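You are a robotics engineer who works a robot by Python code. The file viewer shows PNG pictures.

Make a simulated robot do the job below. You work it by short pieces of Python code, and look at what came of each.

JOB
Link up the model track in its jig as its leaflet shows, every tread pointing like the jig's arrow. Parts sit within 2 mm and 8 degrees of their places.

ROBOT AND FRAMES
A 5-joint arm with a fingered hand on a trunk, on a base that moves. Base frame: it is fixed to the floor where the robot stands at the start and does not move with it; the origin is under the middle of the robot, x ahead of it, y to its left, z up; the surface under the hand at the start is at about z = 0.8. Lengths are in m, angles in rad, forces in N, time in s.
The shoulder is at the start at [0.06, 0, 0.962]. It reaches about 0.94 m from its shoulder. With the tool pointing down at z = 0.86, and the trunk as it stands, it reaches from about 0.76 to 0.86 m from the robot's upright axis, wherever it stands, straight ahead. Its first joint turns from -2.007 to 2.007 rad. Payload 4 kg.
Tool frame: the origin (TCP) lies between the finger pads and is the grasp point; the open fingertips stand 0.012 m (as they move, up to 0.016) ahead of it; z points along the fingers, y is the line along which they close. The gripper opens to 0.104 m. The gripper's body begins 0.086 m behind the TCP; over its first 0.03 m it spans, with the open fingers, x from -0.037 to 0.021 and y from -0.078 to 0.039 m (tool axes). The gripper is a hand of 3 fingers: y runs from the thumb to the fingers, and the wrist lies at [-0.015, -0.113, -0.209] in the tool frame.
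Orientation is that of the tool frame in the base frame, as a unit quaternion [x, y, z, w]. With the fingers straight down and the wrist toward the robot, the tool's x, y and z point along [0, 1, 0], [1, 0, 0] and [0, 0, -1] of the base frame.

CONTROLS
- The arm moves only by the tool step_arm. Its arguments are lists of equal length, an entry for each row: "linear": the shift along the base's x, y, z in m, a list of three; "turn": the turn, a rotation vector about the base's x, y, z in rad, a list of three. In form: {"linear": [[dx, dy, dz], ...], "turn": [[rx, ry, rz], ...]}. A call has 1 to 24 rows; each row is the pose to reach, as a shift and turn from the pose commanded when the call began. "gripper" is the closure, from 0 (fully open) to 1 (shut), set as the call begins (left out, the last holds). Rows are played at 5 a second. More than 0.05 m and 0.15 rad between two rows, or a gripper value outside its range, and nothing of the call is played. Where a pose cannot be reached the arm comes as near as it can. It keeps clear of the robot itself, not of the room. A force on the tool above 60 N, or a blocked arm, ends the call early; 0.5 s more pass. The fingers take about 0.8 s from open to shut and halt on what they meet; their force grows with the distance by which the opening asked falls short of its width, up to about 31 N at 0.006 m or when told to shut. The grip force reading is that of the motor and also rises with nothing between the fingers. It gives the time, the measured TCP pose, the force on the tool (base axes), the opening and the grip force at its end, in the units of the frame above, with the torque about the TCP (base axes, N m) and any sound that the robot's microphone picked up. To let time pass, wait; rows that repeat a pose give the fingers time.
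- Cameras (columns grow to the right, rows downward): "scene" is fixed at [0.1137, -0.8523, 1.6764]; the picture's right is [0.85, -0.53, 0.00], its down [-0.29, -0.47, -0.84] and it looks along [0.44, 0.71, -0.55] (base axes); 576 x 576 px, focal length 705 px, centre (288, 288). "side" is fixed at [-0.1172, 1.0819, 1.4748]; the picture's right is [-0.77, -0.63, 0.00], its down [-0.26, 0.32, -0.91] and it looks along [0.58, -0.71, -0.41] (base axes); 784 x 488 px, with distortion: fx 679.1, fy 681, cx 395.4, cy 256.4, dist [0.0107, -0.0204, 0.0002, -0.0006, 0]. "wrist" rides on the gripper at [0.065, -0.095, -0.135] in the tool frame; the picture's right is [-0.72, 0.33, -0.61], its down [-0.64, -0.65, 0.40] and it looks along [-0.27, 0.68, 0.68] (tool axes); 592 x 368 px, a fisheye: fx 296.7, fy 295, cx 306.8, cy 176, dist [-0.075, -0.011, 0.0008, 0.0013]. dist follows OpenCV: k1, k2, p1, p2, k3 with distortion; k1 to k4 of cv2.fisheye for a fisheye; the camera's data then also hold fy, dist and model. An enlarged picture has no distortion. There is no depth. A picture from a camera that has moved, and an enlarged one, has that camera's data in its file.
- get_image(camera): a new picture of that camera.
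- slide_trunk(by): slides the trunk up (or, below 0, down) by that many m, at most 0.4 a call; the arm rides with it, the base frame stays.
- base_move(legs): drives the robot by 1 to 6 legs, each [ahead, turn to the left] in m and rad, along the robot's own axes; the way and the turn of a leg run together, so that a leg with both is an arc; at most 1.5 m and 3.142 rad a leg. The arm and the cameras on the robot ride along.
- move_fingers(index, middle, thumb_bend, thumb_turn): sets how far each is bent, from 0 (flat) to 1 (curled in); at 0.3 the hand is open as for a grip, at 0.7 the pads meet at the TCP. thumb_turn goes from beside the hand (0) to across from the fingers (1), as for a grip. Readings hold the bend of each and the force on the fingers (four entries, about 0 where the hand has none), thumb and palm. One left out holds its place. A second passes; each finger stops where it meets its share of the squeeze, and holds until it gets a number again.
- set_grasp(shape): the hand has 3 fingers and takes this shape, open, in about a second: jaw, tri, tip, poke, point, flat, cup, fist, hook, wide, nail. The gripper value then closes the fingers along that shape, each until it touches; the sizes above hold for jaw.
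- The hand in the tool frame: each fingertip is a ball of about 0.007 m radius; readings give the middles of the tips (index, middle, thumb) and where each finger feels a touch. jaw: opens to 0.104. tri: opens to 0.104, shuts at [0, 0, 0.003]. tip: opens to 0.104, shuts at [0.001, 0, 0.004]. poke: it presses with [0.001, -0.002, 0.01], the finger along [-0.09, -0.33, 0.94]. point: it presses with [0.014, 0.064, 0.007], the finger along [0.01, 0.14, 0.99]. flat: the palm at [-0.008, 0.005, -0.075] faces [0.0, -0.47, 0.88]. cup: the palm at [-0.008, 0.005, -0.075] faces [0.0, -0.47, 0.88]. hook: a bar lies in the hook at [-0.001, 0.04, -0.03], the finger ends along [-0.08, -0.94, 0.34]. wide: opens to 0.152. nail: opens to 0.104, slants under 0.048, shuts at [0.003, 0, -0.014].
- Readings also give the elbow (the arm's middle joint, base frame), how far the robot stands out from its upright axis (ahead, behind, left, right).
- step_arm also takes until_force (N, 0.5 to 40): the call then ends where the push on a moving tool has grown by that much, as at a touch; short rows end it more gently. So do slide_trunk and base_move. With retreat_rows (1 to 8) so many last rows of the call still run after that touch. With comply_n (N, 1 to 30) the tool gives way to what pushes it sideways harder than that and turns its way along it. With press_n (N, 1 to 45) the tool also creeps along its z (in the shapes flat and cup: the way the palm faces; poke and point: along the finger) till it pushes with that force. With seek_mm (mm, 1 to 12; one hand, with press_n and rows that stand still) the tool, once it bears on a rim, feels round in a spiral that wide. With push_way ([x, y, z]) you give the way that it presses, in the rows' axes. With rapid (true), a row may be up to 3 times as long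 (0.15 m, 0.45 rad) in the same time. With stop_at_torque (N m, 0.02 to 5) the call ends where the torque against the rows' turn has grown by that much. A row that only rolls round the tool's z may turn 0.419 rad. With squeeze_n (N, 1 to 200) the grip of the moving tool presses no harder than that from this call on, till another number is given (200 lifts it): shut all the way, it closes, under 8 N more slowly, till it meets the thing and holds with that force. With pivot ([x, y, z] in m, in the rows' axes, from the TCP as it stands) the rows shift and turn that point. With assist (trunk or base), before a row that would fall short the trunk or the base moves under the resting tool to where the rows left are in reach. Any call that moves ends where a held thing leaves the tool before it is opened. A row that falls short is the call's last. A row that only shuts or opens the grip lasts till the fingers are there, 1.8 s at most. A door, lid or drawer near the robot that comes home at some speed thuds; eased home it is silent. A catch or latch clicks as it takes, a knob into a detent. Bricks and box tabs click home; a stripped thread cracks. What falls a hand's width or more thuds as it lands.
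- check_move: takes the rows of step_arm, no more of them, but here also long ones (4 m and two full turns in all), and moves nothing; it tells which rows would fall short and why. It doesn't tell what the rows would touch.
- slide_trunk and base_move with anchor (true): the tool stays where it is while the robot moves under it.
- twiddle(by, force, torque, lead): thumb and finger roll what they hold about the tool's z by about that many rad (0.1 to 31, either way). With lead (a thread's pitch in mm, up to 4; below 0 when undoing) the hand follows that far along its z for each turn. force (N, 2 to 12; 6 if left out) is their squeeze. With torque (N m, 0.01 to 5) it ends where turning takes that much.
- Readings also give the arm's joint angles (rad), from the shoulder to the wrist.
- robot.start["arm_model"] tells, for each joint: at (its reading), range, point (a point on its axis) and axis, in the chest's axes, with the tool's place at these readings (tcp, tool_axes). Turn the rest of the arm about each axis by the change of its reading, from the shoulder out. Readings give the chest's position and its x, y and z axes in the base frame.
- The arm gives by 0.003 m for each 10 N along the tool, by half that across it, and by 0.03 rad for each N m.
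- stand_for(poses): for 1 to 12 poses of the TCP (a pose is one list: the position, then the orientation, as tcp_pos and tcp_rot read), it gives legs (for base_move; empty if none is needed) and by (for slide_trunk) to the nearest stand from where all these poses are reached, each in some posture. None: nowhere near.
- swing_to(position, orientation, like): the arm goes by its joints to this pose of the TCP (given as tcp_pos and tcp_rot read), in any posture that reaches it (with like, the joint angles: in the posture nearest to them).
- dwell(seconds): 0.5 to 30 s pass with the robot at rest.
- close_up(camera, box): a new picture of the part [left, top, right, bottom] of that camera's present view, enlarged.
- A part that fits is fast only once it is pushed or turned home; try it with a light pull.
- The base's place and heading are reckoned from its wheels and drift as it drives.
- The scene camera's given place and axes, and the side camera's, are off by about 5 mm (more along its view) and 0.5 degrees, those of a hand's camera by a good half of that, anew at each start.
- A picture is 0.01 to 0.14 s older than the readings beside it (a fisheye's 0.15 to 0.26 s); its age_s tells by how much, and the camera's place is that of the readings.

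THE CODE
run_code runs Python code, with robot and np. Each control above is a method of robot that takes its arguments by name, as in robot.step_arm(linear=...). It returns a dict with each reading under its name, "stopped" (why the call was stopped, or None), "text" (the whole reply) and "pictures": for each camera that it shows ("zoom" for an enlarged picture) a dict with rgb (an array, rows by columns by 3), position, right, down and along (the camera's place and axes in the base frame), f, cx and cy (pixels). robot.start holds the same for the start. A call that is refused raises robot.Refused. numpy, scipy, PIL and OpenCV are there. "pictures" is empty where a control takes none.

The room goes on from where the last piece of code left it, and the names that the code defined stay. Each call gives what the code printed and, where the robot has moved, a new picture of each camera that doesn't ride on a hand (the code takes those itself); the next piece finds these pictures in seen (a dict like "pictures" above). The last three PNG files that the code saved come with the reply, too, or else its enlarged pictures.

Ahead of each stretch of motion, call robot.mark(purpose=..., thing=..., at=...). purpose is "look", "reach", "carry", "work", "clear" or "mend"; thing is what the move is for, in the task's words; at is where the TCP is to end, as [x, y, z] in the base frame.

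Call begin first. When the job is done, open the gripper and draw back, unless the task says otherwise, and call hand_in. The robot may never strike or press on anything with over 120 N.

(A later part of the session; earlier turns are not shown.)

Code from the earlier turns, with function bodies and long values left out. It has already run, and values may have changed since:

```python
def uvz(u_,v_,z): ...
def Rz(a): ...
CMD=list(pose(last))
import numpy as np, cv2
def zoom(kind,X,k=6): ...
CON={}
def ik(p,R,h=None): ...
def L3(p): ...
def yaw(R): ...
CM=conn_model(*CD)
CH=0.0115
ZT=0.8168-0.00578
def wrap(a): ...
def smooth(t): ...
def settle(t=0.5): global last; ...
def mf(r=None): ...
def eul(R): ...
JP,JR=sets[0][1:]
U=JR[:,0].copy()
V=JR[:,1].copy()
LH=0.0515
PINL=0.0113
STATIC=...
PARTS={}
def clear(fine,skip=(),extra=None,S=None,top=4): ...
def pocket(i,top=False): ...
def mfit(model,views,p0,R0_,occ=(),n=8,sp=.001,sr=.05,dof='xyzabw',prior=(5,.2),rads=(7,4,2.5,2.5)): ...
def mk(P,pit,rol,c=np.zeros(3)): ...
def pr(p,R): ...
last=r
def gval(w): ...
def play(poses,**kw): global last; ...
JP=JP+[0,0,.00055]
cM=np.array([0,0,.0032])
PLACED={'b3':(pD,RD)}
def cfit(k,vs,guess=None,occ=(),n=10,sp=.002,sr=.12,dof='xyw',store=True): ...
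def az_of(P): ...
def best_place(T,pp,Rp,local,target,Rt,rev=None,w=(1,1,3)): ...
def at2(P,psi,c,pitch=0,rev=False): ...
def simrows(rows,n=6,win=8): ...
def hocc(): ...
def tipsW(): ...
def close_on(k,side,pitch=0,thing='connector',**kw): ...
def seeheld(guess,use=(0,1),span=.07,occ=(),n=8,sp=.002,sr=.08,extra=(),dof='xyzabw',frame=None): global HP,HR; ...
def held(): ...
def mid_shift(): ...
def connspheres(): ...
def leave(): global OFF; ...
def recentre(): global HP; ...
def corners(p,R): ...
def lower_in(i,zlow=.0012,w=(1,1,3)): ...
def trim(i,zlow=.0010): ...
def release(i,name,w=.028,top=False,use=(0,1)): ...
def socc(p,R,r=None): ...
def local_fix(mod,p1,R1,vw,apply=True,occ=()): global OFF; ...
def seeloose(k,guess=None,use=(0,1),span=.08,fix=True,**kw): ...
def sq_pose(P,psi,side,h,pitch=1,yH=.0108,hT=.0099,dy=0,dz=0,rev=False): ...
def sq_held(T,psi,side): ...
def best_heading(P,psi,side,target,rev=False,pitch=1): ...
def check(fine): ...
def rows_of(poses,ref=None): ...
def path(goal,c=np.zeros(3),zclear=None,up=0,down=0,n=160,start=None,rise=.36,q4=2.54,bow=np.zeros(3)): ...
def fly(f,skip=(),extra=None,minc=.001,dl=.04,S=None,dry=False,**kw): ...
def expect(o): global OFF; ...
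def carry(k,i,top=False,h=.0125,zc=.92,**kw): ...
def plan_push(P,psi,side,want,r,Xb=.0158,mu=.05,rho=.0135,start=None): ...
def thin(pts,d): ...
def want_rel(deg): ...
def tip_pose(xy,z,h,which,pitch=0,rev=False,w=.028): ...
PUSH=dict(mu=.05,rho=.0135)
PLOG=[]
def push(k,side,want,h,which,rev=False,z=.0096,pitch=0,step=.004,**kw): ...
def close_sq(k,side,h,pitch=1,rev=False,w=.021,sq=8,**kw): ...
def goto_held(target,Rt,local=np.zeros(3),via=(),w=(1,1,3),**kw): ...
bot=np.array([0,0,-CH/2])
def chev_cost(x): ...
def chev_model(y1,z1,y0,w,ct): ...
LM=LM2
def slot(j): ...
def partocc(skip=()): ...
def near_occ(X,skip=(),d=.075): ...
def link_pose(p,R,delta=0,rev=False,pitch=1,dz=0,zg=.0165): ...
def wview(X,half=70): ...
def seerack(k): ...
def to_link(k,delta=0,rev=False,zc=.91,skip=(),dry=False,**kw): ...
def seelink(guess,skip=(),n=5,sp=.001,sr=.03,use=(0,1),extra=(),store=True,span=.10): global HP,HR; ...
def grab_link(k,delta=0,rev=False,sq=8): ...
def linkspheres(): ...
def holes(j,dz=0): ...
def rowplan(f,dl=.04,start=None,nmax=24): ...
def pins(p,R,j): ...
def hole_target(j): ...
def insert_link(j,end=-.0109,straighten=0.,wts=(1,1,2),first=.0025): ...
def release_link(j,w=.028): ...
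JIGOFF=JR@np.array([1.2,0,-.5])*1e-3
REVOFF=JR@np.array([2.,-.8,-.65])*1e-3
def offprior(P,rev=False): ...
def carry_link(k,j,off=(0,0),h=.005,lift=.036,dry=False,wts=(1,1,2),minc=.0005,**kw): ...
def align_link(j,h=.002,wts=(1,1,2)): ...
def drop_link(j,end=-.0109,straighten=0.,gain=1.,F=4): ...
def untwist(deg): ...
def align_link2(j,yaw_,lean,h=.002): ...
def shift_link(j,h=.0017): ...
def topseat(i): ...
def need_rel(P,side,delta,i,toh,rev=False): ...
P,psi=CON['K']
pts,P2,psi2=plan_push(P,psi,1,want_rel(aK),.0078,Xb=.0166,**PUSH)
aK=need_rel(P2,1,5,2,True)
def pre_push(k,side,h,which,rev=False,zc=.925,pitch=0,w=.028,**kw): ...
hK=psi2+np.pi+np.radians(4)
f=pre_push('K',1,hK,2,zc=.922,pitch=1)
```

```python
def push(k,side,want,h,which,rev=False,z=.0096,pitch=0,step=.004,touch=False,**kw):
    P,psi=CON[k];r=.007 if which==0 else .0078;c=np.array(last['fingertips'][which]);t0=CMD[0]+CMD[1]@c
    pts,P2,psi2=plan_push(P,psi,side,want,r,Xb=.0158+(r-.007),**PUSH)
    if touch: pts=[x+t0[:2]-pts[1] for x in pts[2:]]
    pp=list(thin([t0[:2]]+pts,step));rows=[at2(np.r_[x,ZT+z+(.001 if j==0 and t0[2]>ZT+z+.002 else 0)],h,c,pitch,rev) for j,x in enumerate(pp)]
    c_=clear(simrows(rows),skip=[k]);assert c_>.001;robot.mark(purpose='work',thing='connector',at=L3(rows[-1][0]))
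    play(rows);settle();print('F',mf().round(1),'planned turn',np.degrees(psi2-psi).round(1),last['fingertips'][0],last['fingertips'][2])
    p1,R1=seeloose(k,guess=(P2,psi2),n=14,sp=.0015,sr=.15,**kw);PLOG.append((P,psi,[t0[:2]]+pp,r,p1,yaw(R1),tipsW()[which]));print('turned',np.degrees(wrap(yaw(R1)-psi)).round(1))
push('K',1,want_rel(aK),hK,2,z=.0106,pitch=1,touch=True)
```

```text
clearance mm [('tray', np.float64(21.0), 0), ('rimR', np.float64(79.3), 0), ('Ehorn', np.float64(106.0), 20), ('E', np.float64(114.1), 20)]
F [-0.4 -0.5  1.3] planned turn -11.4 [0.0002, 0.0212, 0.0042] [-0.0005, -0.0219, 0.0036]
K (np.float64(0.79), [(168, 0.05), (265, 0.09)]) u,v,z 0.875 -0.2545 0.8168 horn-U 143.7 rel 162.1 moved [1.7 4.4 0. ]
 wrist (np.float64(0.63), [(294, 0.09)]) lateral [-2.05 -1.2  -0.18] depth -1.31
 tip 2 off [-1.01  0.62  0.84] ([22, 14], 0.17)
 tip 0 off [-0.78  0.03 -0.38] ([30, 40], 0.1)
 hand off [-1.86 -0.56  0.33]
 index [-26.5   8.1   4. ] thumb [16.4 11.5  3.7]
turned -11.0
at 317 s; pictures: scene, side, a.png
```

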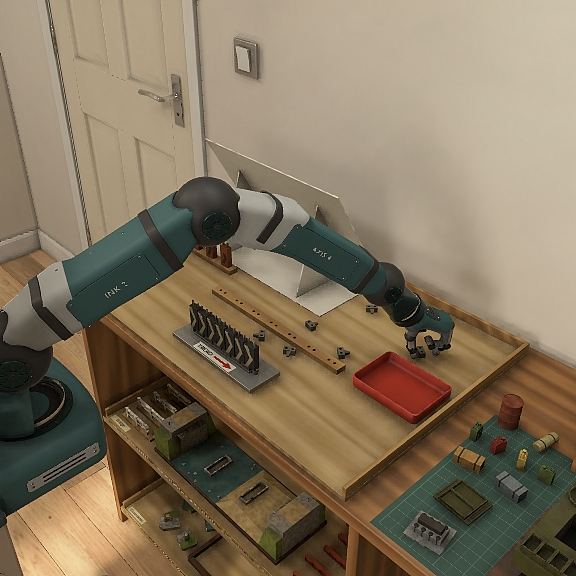

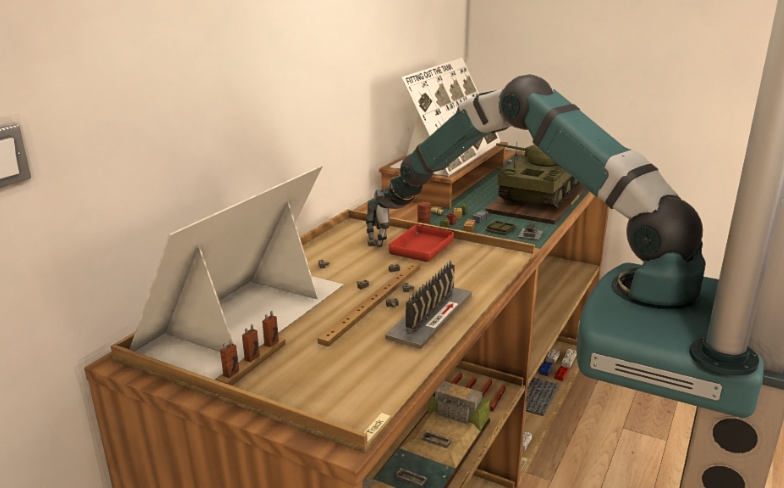

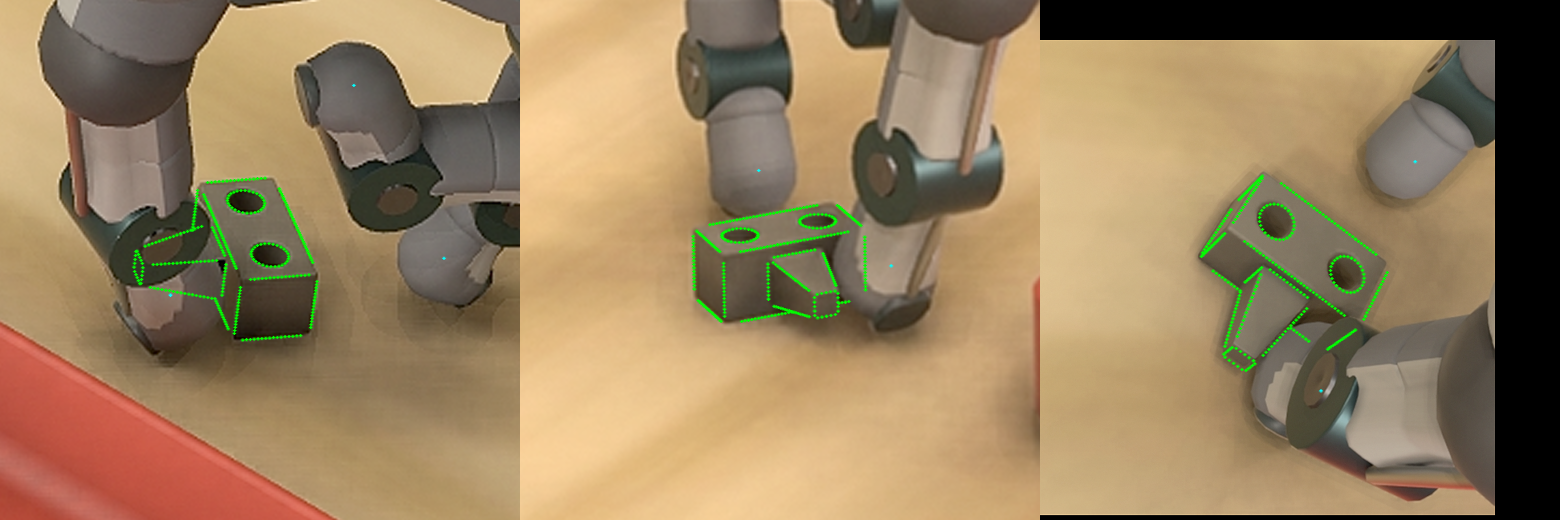

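```python
hK=CON['K'][1]+np.pi+np.radians(4.5)
g=close_sq('K',1,hK,hT=.0104,yH=.0111,w=None);_=seeheld(g,n=12,sr=.08)
m,y_,d=topseat(2);print(best_place(CMD,*held(),bot,m,JR@Rz(np.radians(y_*.6)))[1:])
```

```text
F [0.7 0.5 2.1]
t 320.0 F [-0.4  0.6  1.8] grip 7.8 0.0072 [0.0004, 0.0107, 0.004] [-0.0003, -0.0114, 0.0031] [[0.0017, 0.0055, 0.0041], None, [-0.0004, -0.0079, 0.0044]]
held (np.float64(0.68), [(88, 0.06), (256, 0.09)]) jig [ 281.47 -256.79   -6.  ] ypr [146.4  -0.5   0.1] 
 index [-11.4   9.7   4.1] thumb [10.7 11.2  4.3]
(array([-0.3, -0.1,  0. ]), array([ 3.83, -2.9 ]))
at 320 s; pictures: scene, side, a.png
```

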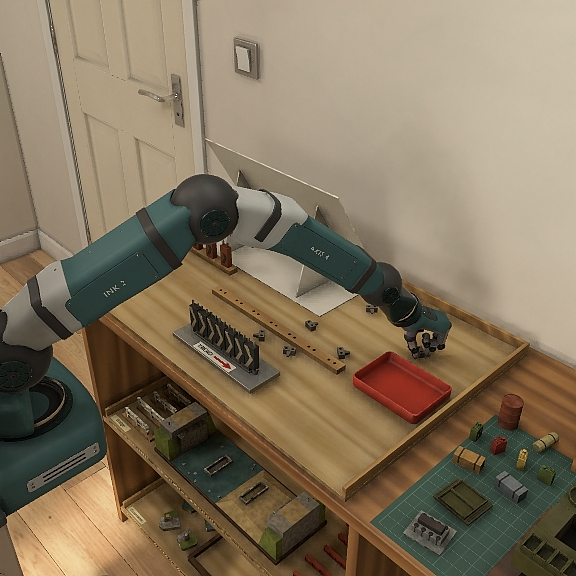

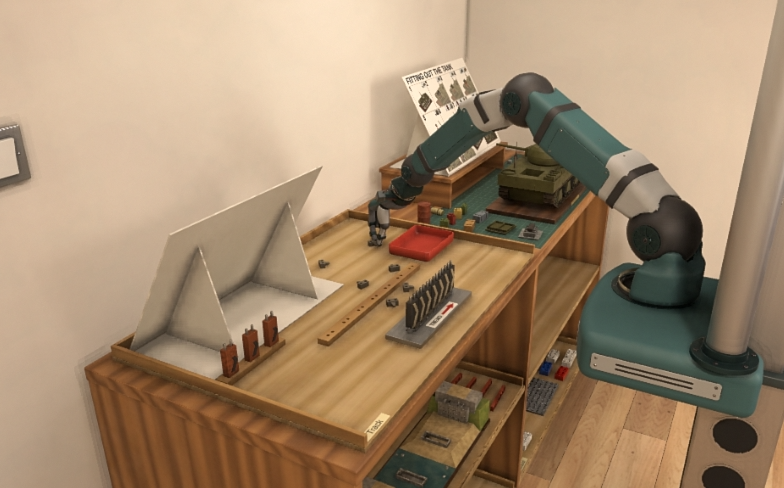

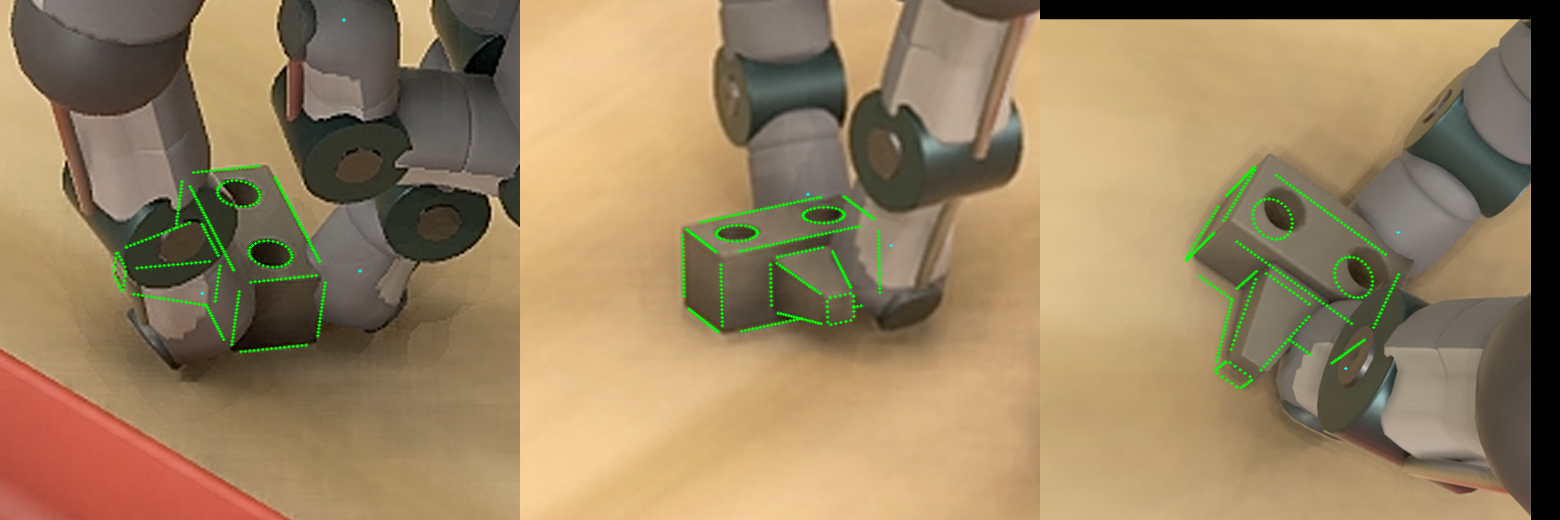

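```python
def carry_top(k,i,h=.005,zc=.93,dry=False,minc=.002,**kw):
    if k in PARTS: recentre();PARTS.pop(k);CON.pop(k)
    m,y_,d=topseat(i);G,e,x=best_place(CMD,*held(),bot,m+[0,0,PINL+h],JR@Rz(np.radians(y_*.6)));print('rest error',e,x)
    expect(REVOFF if abs(x[1])>1.5 else JIGOFF)
    f=path(G,HP,zclear=zc,up=1,down=1,**kw);robot.mark(purpose='carry',thing='connector',at=L3(G[0]))
    fly(f,extra=connspheres(),dry=dry,minc=minc);return f
def pinocc():
    o=[]
    for j in range(1,8):
        p,R=PLACED['s%d'%j]
        for y in (.00753,-.00753): o.append((p+R@[0,y,LH/2],p+R@[0,y,LH/2+.009],.0026))
    return o
def seetop(i,guess=None,n=8,sp=.001,sr=.04,links=True):
    m,y_,d=topseat(i);g=guess or held()
    p,R=seeheld(g,occ=near_occ(g[0],d=.07),n=n,sp=sp,sr=sr,span=.06)
    if links:
        for j in (i,i+1):
            k='s%d'%j;p0,R0_=PLACED[k];vs=[zoom('scene',p0),zoom('side',p0)]
            p1,R1,info=mfit(LM,vs,p0,R0_,occ=hocc()+near_occ(p0,[k])+[dict(p=p,R=R,s=s) for s in CM['solids']],n=3,sp=.0003,sr=.01,rads=(5,3,2.5))
            print(' ',k,info[0],((p1-slot(j))@JR*1000).round(2),eul(JR.T@R1))
            if info[0]>.5: PLACED[k]=(p1,R1);PARTS[k]=('link',p1,R1)
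    m,y_,d=topseat(i);e=(p+R@bot-m)@JR*1000;print('bottom off',e.round(2),'pin line yaw',round(y_,1),'pin gap',round(d*1000,2),last['fingertips'][2]);return e
f=carry_top('K',2,bow=-.06*U-.02*V,dry=True)
c_=clear(simrows(rowplan(f)[0]),skip=list(PARTS)+list(STATIC))
if c_>.02: carry_top('K',2,bow=-.06*U-.02*V);e=seetop(2,n=12,sp=.002,sr=.08)
```

```text
rest error [-0.3 -0.1  0. ] [ 3.83 -2.9 ]
reach 0.597 q4max 1.697 q2min 0.5 roll -2.9 0.23 jump 0.17
clearance mm [('s3pins', np.float64(4.7), 152), ('s2pins', np.float64(4.8), 152), ('s2', np.float64(16.0), 152), ('s3', np.float64(16.0), 152), ('s1pins', np.float64(19.2), 152)]
24 rows rapid every row is in reach
clearance mm [('board', np.float64(101.5), 152)]
rest error [-0.3 -0.1  0. ] [ 3.83 -2.9 ]
reach 0.597 q4max 1.697 q2min 0.5 roll -2.9 0.23 jump 0.17
clearance mm [('s3pins', np.float64(4.7), 152), ('s2pins', np.float64(4.8), 152), ('s2', np.float64(16.0), 152), ('s3', np.float64(16.0), 152), ('s1pins', np.float64(19.2), 152)]
24 rows rapid every row is in reach
t 325.8 F [ 0.  -0.3 -0.1] err [ 0.3  1.5 -1.9]
held (np.float64(0.64), [(239, 0.07), (92, 0.23)]) jig [-0.88 41.99 84.76] ypr [ 1.2 -1.5 -0.3] 
 index [-9.8  8.7  4.8] thumb [13.8 10.8  5.1]
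  s2 0.59 [ 0.17 -0.41  0.37] [ 1.9  0.1 -0.2]
  s3 0.64 [ 0.75 -0.54  0.3 ] [-1.  -0.   0.1]
bottom off [-1.41  0.57 15.65] pin line yaw 1.7 pin gap 13.17 [-0.0003, -0.0129, 0.0024]
at 326 s; pictures: scene, side, a.png
```

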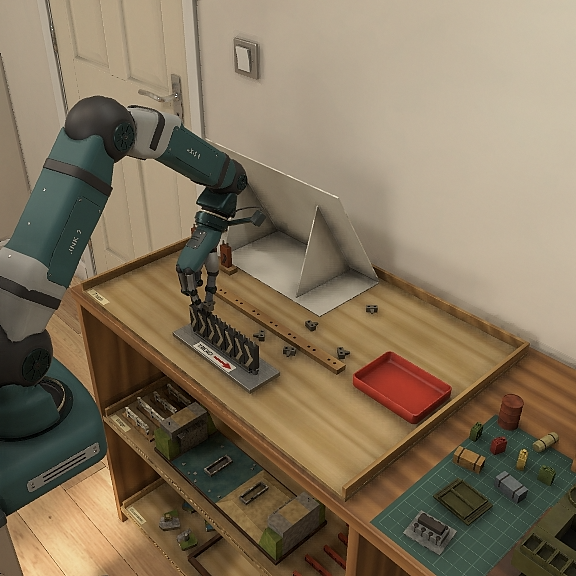

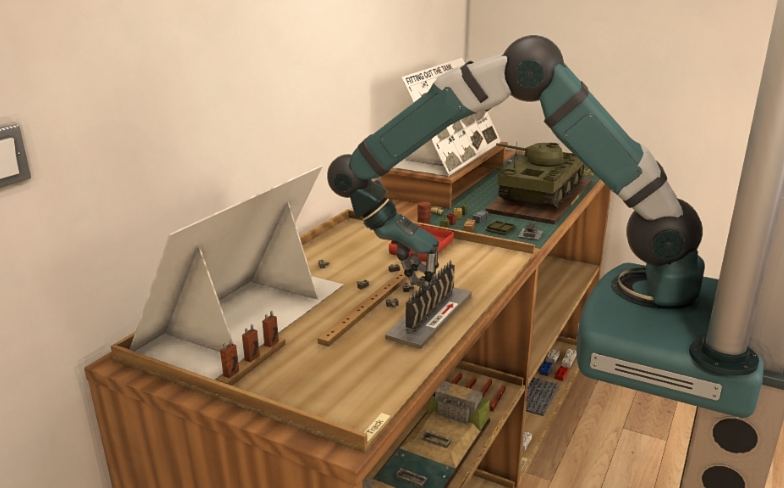

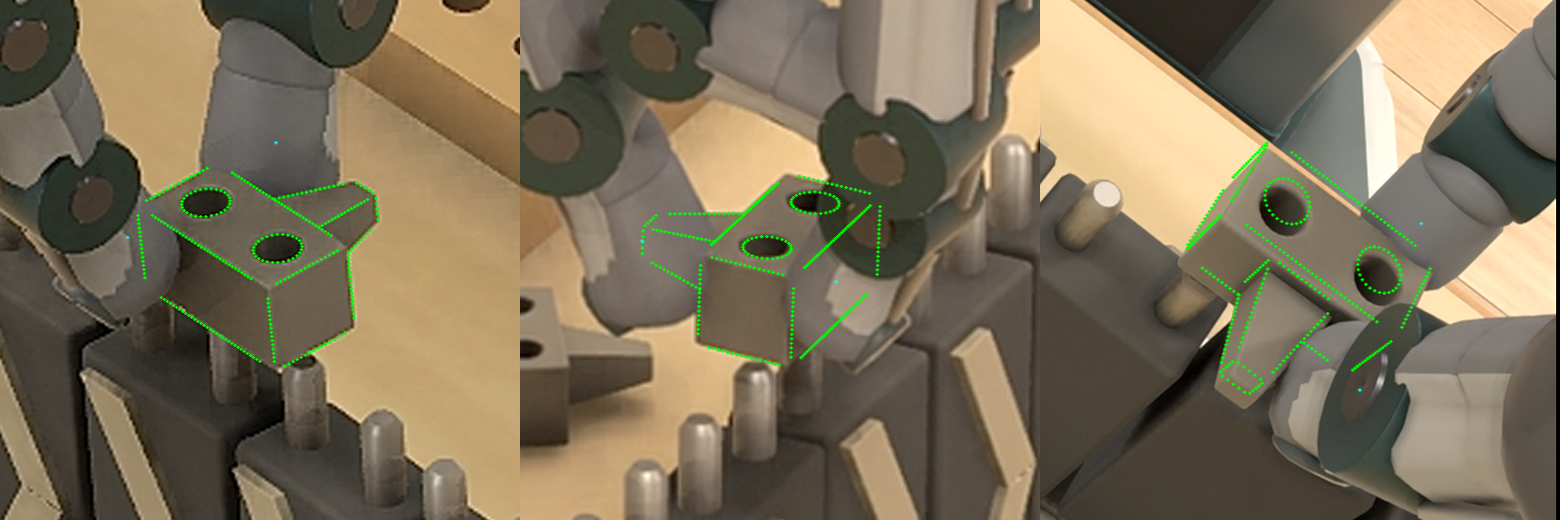

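```python
def shift_top(i,h=.0016):
    m,y_,d=topseat(i);p,R=held();g=(CMD[0]+m+[0,0,PINL+h+abs(R[2,1])*.0065]-(p+R@bot),CMD[1]);robot.mark(purpose='carry',thing='connector',at=L3(g[0]))
    play([g]);settle();return seetop(i,n=6,sp=.0006,sr=.02,links=False)
def drop_top(i,end=.0008,F=4):
    m,y_,_=topseat(i);p,R=held();d=m-(p+R@bot);h=-d[2]
    zs=[z for z in (min(h-.0003,PINL+.0009),PINL-.001,PINL-.003,PINL-.0055,PINL-.008,end) if z<h];rows=[(CMD[0]+d+[0,0,z],CMD[1]) for z in zs]
    robot.mark(purpose='carry',thing='connector',at=L3(rows[-1][0]))
    r=play(rows,until_force=F);settle();print('t',last['clock'],'F',mf().round(1),last['grasp_force'],last['fingertips'][0],last['fingertips'][2])
    return seetop(i,n=8,sp=.001,sr=.04)
e=shift_top(2)
if np.linalg.norm(e[:2])<.9: e=drop_top(2)
```

```text
held (np.float64(0.66), [(236, 0.07), (94, 0.16)]) jig [ 0.33 41.41 82.52] ypr [ 0.7 -1.8 -0.2] 
 index [-9.7  8.6  4.4] thumb [13.9 10.9  4.6]
bottom off [-0.16  0.01 13.42] pin line yaw 1.7 pin gap 13.17 [-0.0003, -0.0129, 0.0024]
t 329.1 F [ 0.3 -0.6 -0.3] 3.7 [0.0004, 0.0107, 0.004] [-0.0003, -0.0129, 0.0024]
held (np.float64(0.66), [(238, 0.08), (85, 0.16)]) jig [ 0.39 41.38 70.38] ypr [ 1.1 -1.4 -0.3] 
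 index [-9.5  8.7  3.9] thumb [14.  10.9  4.2]
  s2 0.6 [ 0.21 -0.42  0.34] [ 1.9  0.1 -0.2]
  s3 0.65 [ 0.67 -0.63  0.37] [-1.   0.1 -0.1]
bottom off [-0.14 -0.01  1.27] pin line yaw 1.5 pin gap 13.1 [-0.0003, -0.0129, 0.0024]
at 329 s; pictures: scene, side, a.png
```

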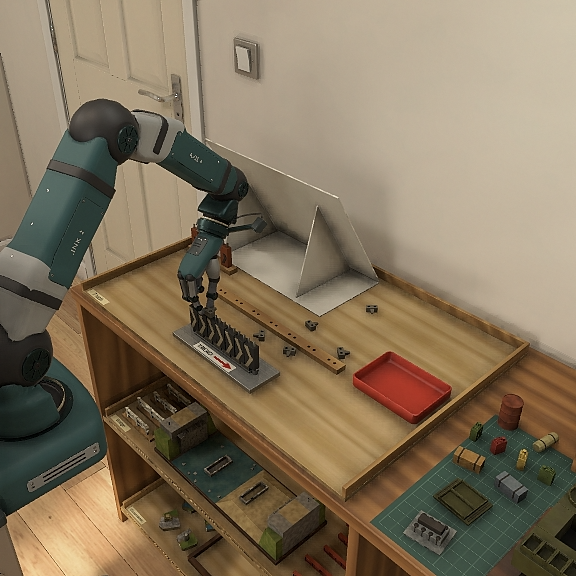

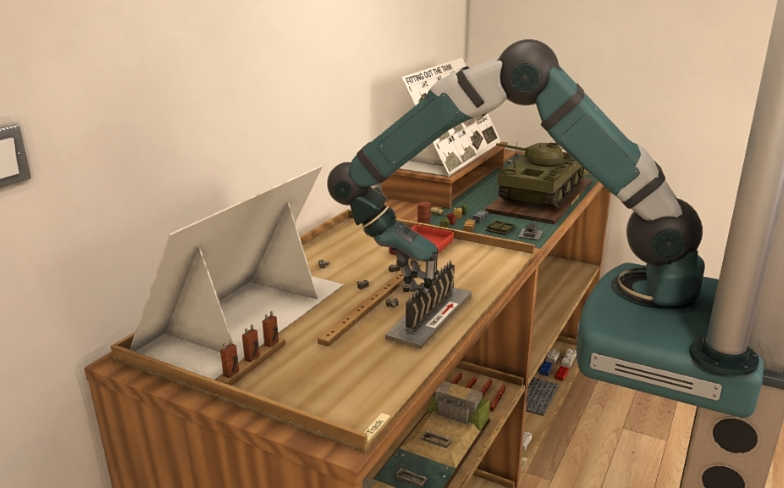

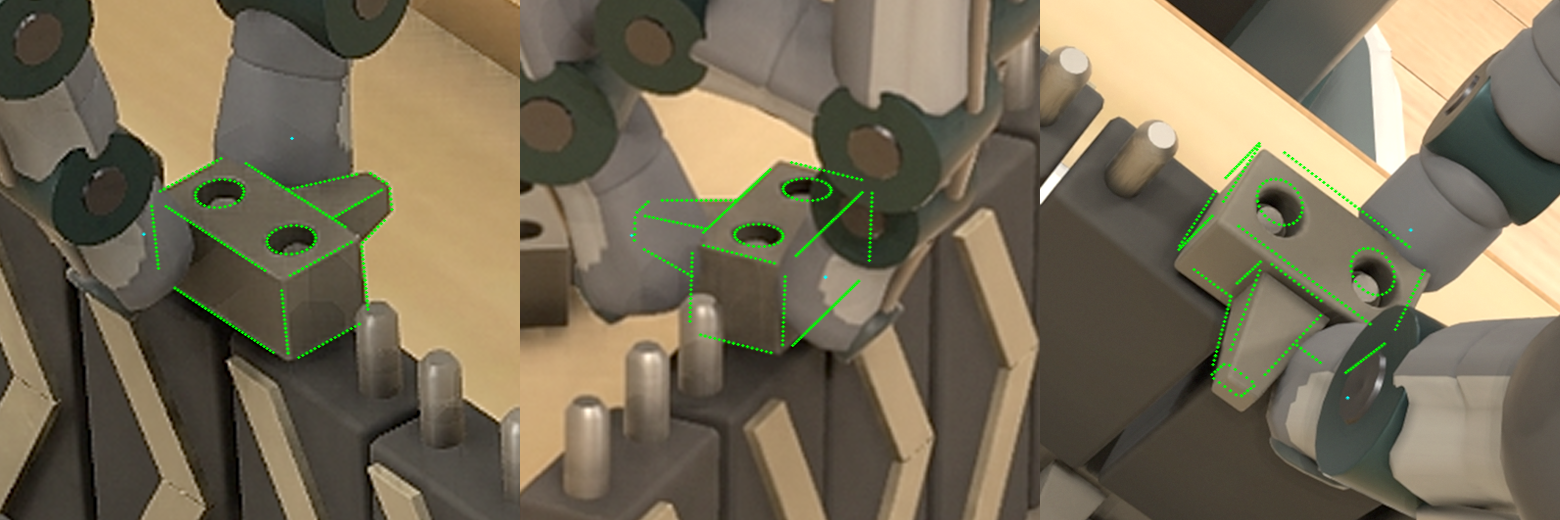

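```python
def release_top(i,name,w=.028):
    robot.mark(purpose='clear',thing='connector',at=L3(CMD[0]))
    play([tuple(CMD)],gripper=gval(w));settle();print('F',mf().round(1))
    m,y_,_=topseat(i);g=(m+[0,0,CH/2],JR@Rz(np.radians(y_*.5)));e=seetop(i,guess=g);p,R=held();print('off nominal',((p-pocket(i,True))@JR*1000).round(2))
    PARTS[name]=('conn',p,R);PLACED['t%d'%i]=(p,R)
release_top(2,'K')
_=cfit('H',[zoom('scene',CON['H'][0]),zoom('side',CON['H'][0])],occ=hocc(),n=3,sp=.0005,sr=.03)
P,psi=CON['H'];aH=need_rel(P,1,6,1,True);pts,P2,psi2=plan_push(P,psi,1,want_rel(aH),.0078,Xb=.0166,**PUSH);print(np.degrees(psi2-psi),round(P2@U,3),round(P2@V,3))
hH=psi2+np.pi+np.radians(6);T=sq_pose(P2,psi2,1,hH);clear([T,T],skip=['H'],top=5)
f=pre_push('H',1,hH,2,zc=.925,pitch=1,bow=-.05*U-.05*V);fly(f,dry=True);clear(simrows(rowplan(f)[0]),skip=list(PARTS))
```

```text
F [ 0.4 -0.3 -0.2]
held (np.float64(0.68), [(246, 0.12), (200, 0.1)]) jig [ 0.54 41.41 69.25] ypr [ 1.2 -0.2 -0.1] 
 index [-19.8   8.1   5.8] thumb [22.6 11.4  4.2]
  s2 0.59 [ 0.22 -0.43  0.12] [ 1.8  0.1 -0.1]
  s3 0.62 [ 0.69 -0.59  0.09] [-1.  -0.   0.1]
bottom off [-0.11  0.07  0.39] pin line yaw 1.4 pin gap 13.07 [-0.0006, -0.0217, 0.0035]
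off nominal [ 0.54 -0.41  0.5 ]
H (np.float64(0.7), [(349, 0.09), (301, 0.11)]) u,v,z 0.9163 -0.0918 0.8168 horn-U -134.5 rel -129.4 moved [0. 0. 0.]
needs rel -22.0 rest [ 0.2  0.1 -0. ] [ 3.83 -2.86] pick roll 0.29
-71.03419494504666 0.917 -0.067
clearance mm [('rib', np.float64(29.4), 0), ('standfoot', np.float64(29.6), 0), ('board', np.float64(42.0), 0), ('ribfoot', np.float64(44.5), 0), ('Fhorn', np.float64(79.4), 0)]
reach 0.625 q4max 1.653 q2min 0.55 roll -2.89 0.23 jump 0.17
clearance mm [('board', np.float64(2.5), 126), ('Khorn', np.float64(4.1), 0), ('Hhorn', np.float64(5.1), 146), ('H', np.float64(6.2), 146), ('K', np.float64(7.6), 0)]
23 rows rapid every row is in reach
clearance mm [('board', np.float64(2.5), 126), ('postL', np.float64(63.2), 0), ('rimB', np.float64(66.4), 146), ('plate', np.float64(66.7), 0)]
at 331 s; pictures: scene, side, a.png
```

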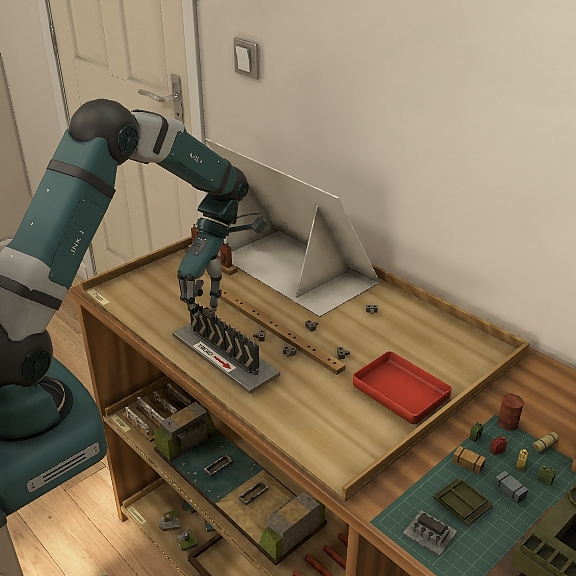

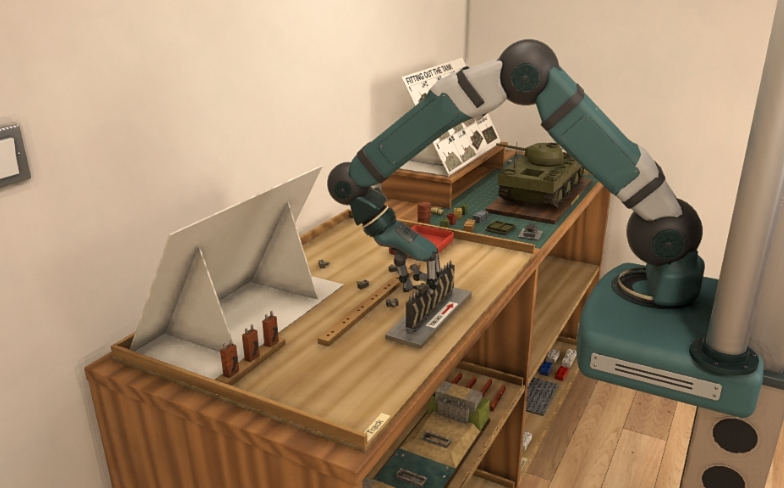

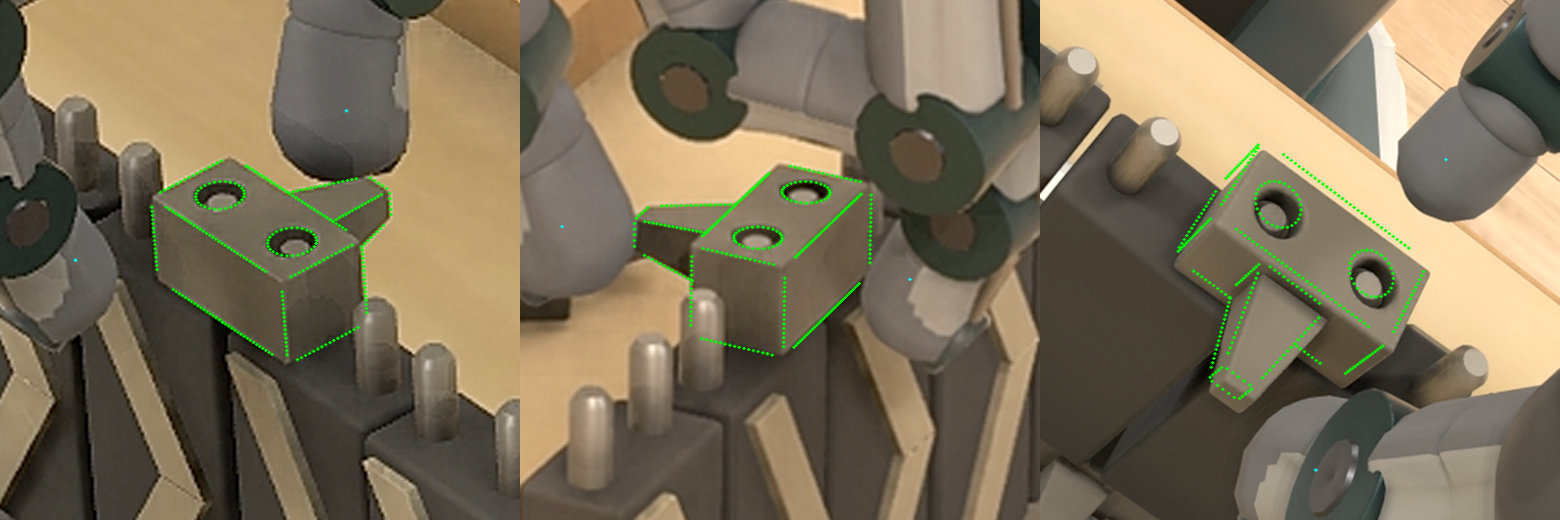

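```python
from scipy.interpolate import PchipInterpolator
from scipy.ndimage import gaussian_filter1d
def wpath(goal,way,c=cM,rot=(.1,.9),n=200,sig=5):
    A=CMD[0]+CMD[1]@c;B=goal[0]+goal[1]@c;W=np.array([A]+list(way)+[B]);s=np.r_[0,np.cumsum(np.linalg.norm(np.diff(W,axis=0),axis=1))];t=np.linspace(0,1,n)
    X=PchipInterpolator(s/s[-1],W)(t);Xe=np.r_[2*X[0]-X[40:0:-1],X,2*X[-1]-X[-2:-42:-1]];X=gaussian_filter1d(Xe,sig,axis=0)[40:-40]
    a0=np.array(pr(*CMD));a1=np.array(pr(*goal));out=[]
    for x,ti in zip(X,t):
        a=a0+(a1-a0)*smooth((ti-rot[0])/(rot[1]-rot[0]));T=mk(x,a[0],a[1],c);ex=ik(*T)[0][3]-2.54
        if ex>0: T=mk(x,a[0]+ex*1.6*min(1,ti/.05,(1-ti)/.05),a[1],c)
        out.append(T)
    return out
def here(c=cM): return CMD[0]+CMD[1]@c
Z=np.array([0,0,1.]);goal=f[-1];B_=goal[0]+goal[1]@cM
f=wpath(goal,[here()+.026*Z,uvz(.65,.01,.925),uvz(.76,-.095,.885),uvz(.87,-.122,.857),B_+.022*Z],rot=(.06,.68))
fly(f,dry=True);c_=clear(simrows(rowplan(f)[0]),skip=['H','K','s1','s2','s3','s4'],top=6)
```

```text
reach 0.623 q4max 1.837 q2min 0.51 roll -2.89 0.23 jump 0.15
clearance mm [('Khorn', np.float64(4.1), 0), ('Hhorn', np.float64(5.1), 146), ('H', np.float64(6.2), 146), ('K', np.float64(7.6), 0), ('s2', np.float64(9.2), 0)]
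23 rows rapid every row is in reach
clearance mm [('board', np.float64(25.7), 138), ('s5pins', np.float64(45.4), 24), ('s5', np.float64(46.8), 26), ('rack', np.float64(53.9), 110), ('J', np.float64(56.4), 0), ('L', np.float64(56.4), 0)]
at 331 s; pictures: scene, side
```

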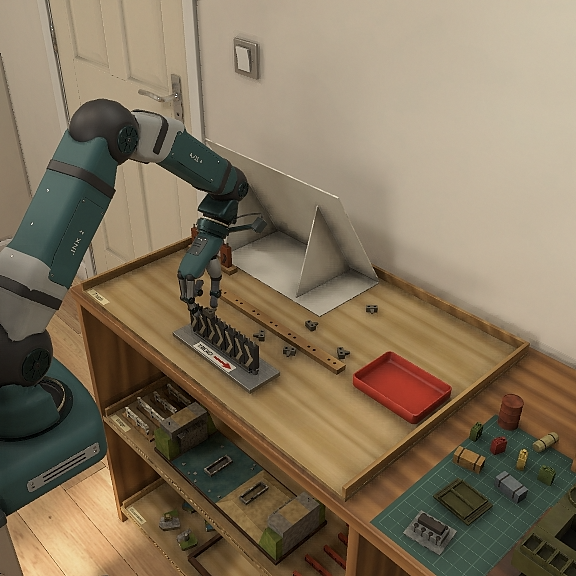

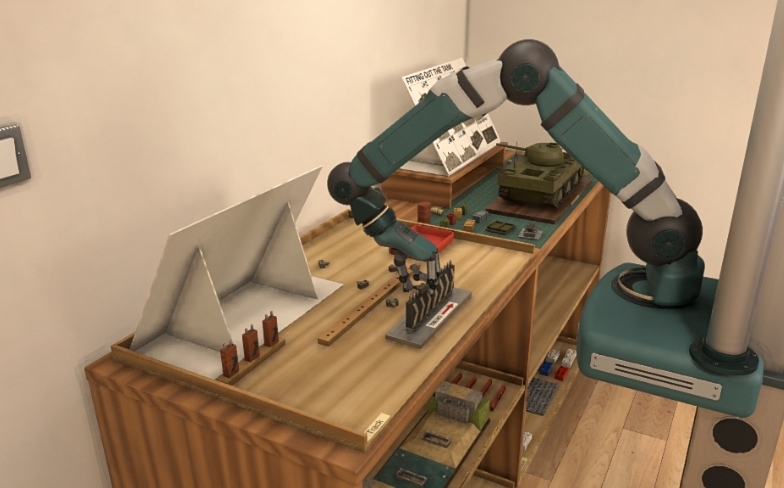

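```python
robot.mark(purpose='reach',thing='connector',at=L3(goal[0]));fly(f)
_=seeloose('H',n=4,sp=.001,sr=.05)
```

```text
reach 0.623 q4max 1.837 q2min 0.51 roll -2.89 0.23 jump 0.15
clearance mm [('Khorn', np.float64(4.1), 0), ('Hhorn', np.float64(5.1), 146), ('H', np.float64(6.2), 146), ('K', np.float64(7.6), 0), ('s2', np.float64(9.2), 0)]
23 rows rapid every row is in reach
t 336.8 F [-0.4  0.   0.1] err [ 1.6  0.7 -1.4]
H (np.float64(0.67), [(255, 0.1), (301, 0.12)]) u,v,z 0.9163 -0.0918 0.8168 horn-U -134.6 rel -129.6 moved [-0. -0.  0.]
 wrist (np.float64(0.72), [(270, 0.06)]) lateral [ 0.06  2.22 -0.62] depth -3.55
 tip 2 off [ 0.06 -0.14 -0.57] ([0, 23], 0.05)
 tip 0 off [-0.11  1.42 -1.32] ([35, 37], 0.06)
 hand off [ 0.04  2.05 -0.76]
 index [-1.6 52.   7.5] thumb [17.6 14.   6.4]
at 337 s; pictures: scene, side, a.png
```

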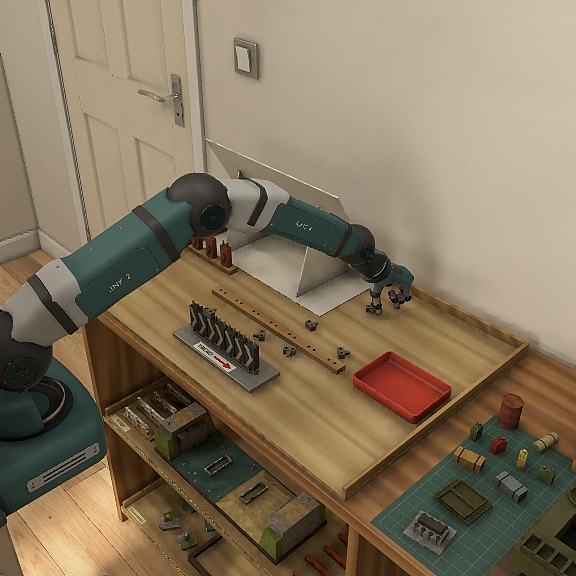

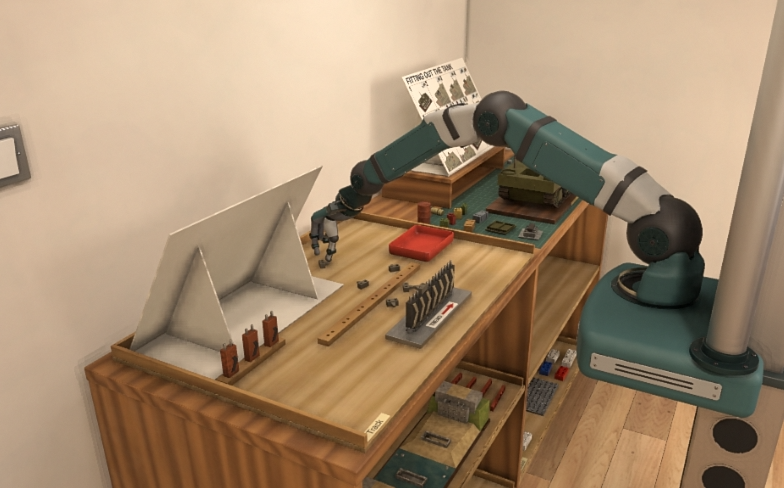

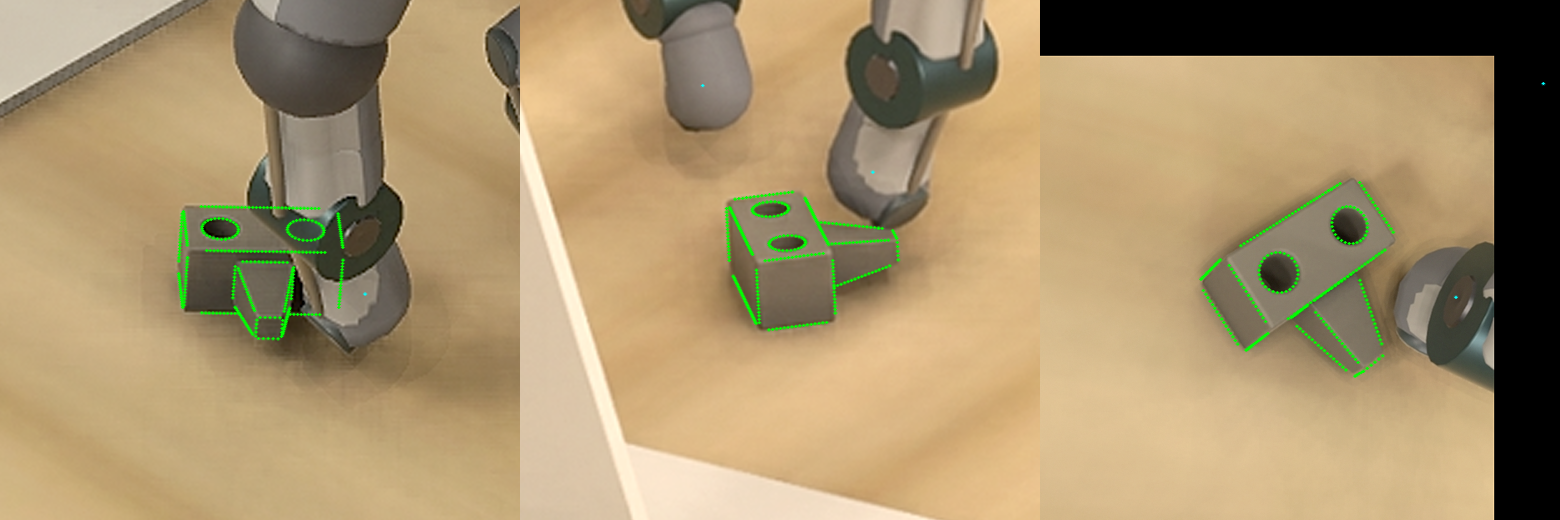

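```python
push('H',1,want_rel(aH+1),hH,2,z=.0103,pitch=1)
```

```text
clearance mm [('rib', np.float64(29.1), 86), ('board', np.float64(29.2), 0), ('standfoot', np.float64(31.0), 86), ('ribfoot', np.float64(46.1), 86)]
F [ 0.1  0.5 -0.4] planned turn -69.8 [0.0007, 0.0208, 0.0033] [-0.0006, -0.0217, 0.0035]
H (np.float64(0.78), [(149, 0.06), (275, 0.08)]) u,v,z 0.9158 -0.0683 0.8168 horn-U 159.0 rel 162.2 moved [-5. 23.  0.]
 wrist (np.float64(0.62), [(270, 0.08)]) lateral [-0.89 -1.02 -0.05] depth -1.3
 tip 2 off [-1.46 -0.42  2.09] ([21, 20], 0.12)
 tip 0 off [-0.74 -2.16 -0.69] ([35, 37], 0.09)
 hand off [-1.14 -0.92  0.56]
 index [-25.5   7.    6.3] thumb [16.9  9.3  5.1]
turned -66.4
at 340 s; pictures: scene, side, a.png
```

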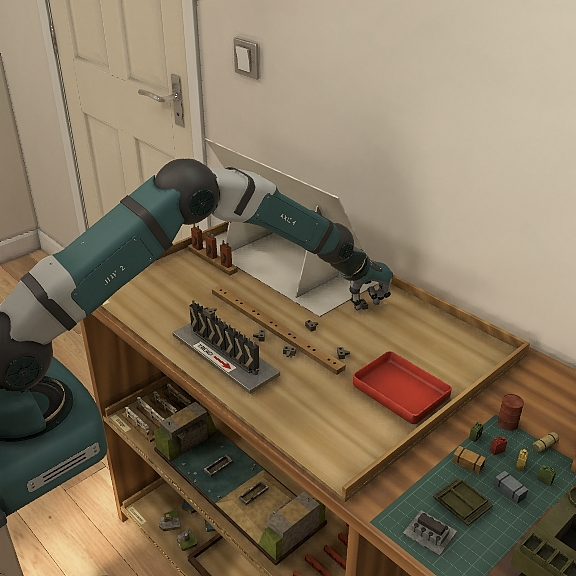

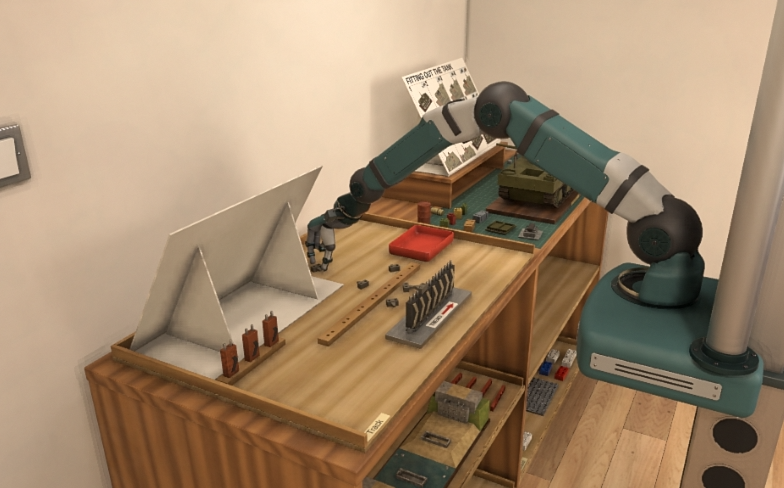

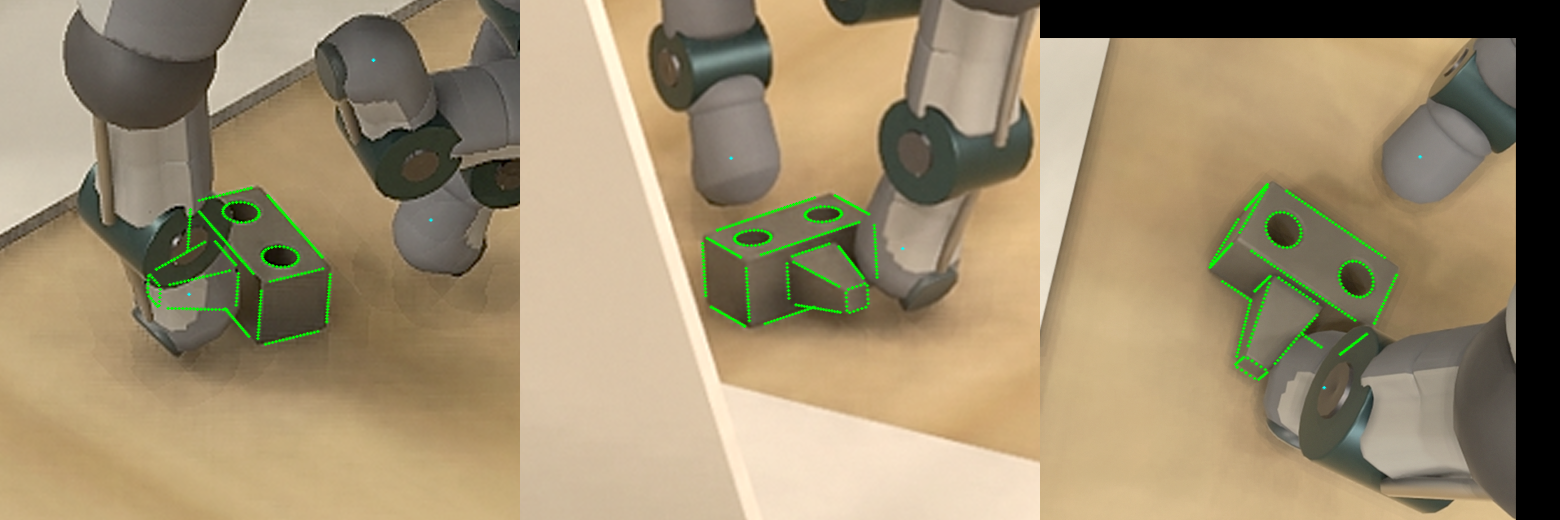

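```python
push('H',1,want_rel(aH-1.5),hH,2,z=.0104,pitch=1,touch=True)
hH=CON['H'][1]+np.pi+np.radians(6)
tY=(Rz(CON['H'][1]).T@(CMD[0]+CMD[1]@[0,-.0217,.0032]-CON['H'][0]))[1];print('nominal thumb Y',tY)
g=close_sq('H',1,hH,hT=.0099,yH=float(np.clip(tY+.0004,.0098,.0113)),w=None);_=seeheld(g,n=12,sr=.08)
m,y_,d=topseat(1);print(best_place(CMD,*held(),bot,m,JR@Rz(np.radians(y_*.6)))[1:])
```

```text
clearance mm [('rib', np.float64(27.0), 14), ('standfoot', np.float64(28.4), 14), ('board', np.float64(39.1), 14), ('ribfoot', np.float64(44.5), 14)]
F [ 0.1  0.2 -0. ] planned turn -5.7 [0.0007, 0.0208, 0.0033] [-0.0006, -0.0217, 0.0035]
H (np.float64(0.72), [(174, 0.06), (268, 0.1)]) u,v,z 0.917 -0.0667 0.8168 horn-U 154.7 rel 157.8 moved [0.9 1.8 0. ]
 wrist (np.float64(0.62), [(234, 0.07)]) lateral [ 0.54 -1.74  0.97] depth -1.24
 tip 2 off [-0.15 -0.12  1.76] ([22, 23], 0.16)
 tip 0 off [ 0.75 -1.82 -0.89] ([35, 37], 0.09)
 hand off [ 0.45 -1.49  0.84]
 index [-26.    4.5   6.7] thumb [16.1 10.   5.5]
turned -4.3
nominal thumb Y 0.009460876591453267
F [ 0.2 -0.1  1.6]
t 343.9 F [0.2 0.6 1.8] grip 3.3 0.0067 [0.0011, 0.0088, 0.0033] [0.0006, -0.0142, 0.0029] [[0.0013, 0.0035, 0.0043], None, [-0.001, -0.0108, 0.0049]]
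held (np.float64(0.62), [(90, 0.12), (255, 0.11)]) jig [322.01 -67.99  -5.94] ypr [154.4  -1.1   0.5] 
 index [-11.5   7.4   4.4] thumb [11.3 10.5  3.8]
(array([ 0.4,  0.1, -0. ]), array([ 3.85, -2.85]))
at 344 s; pictures: scene, side, a.png
```

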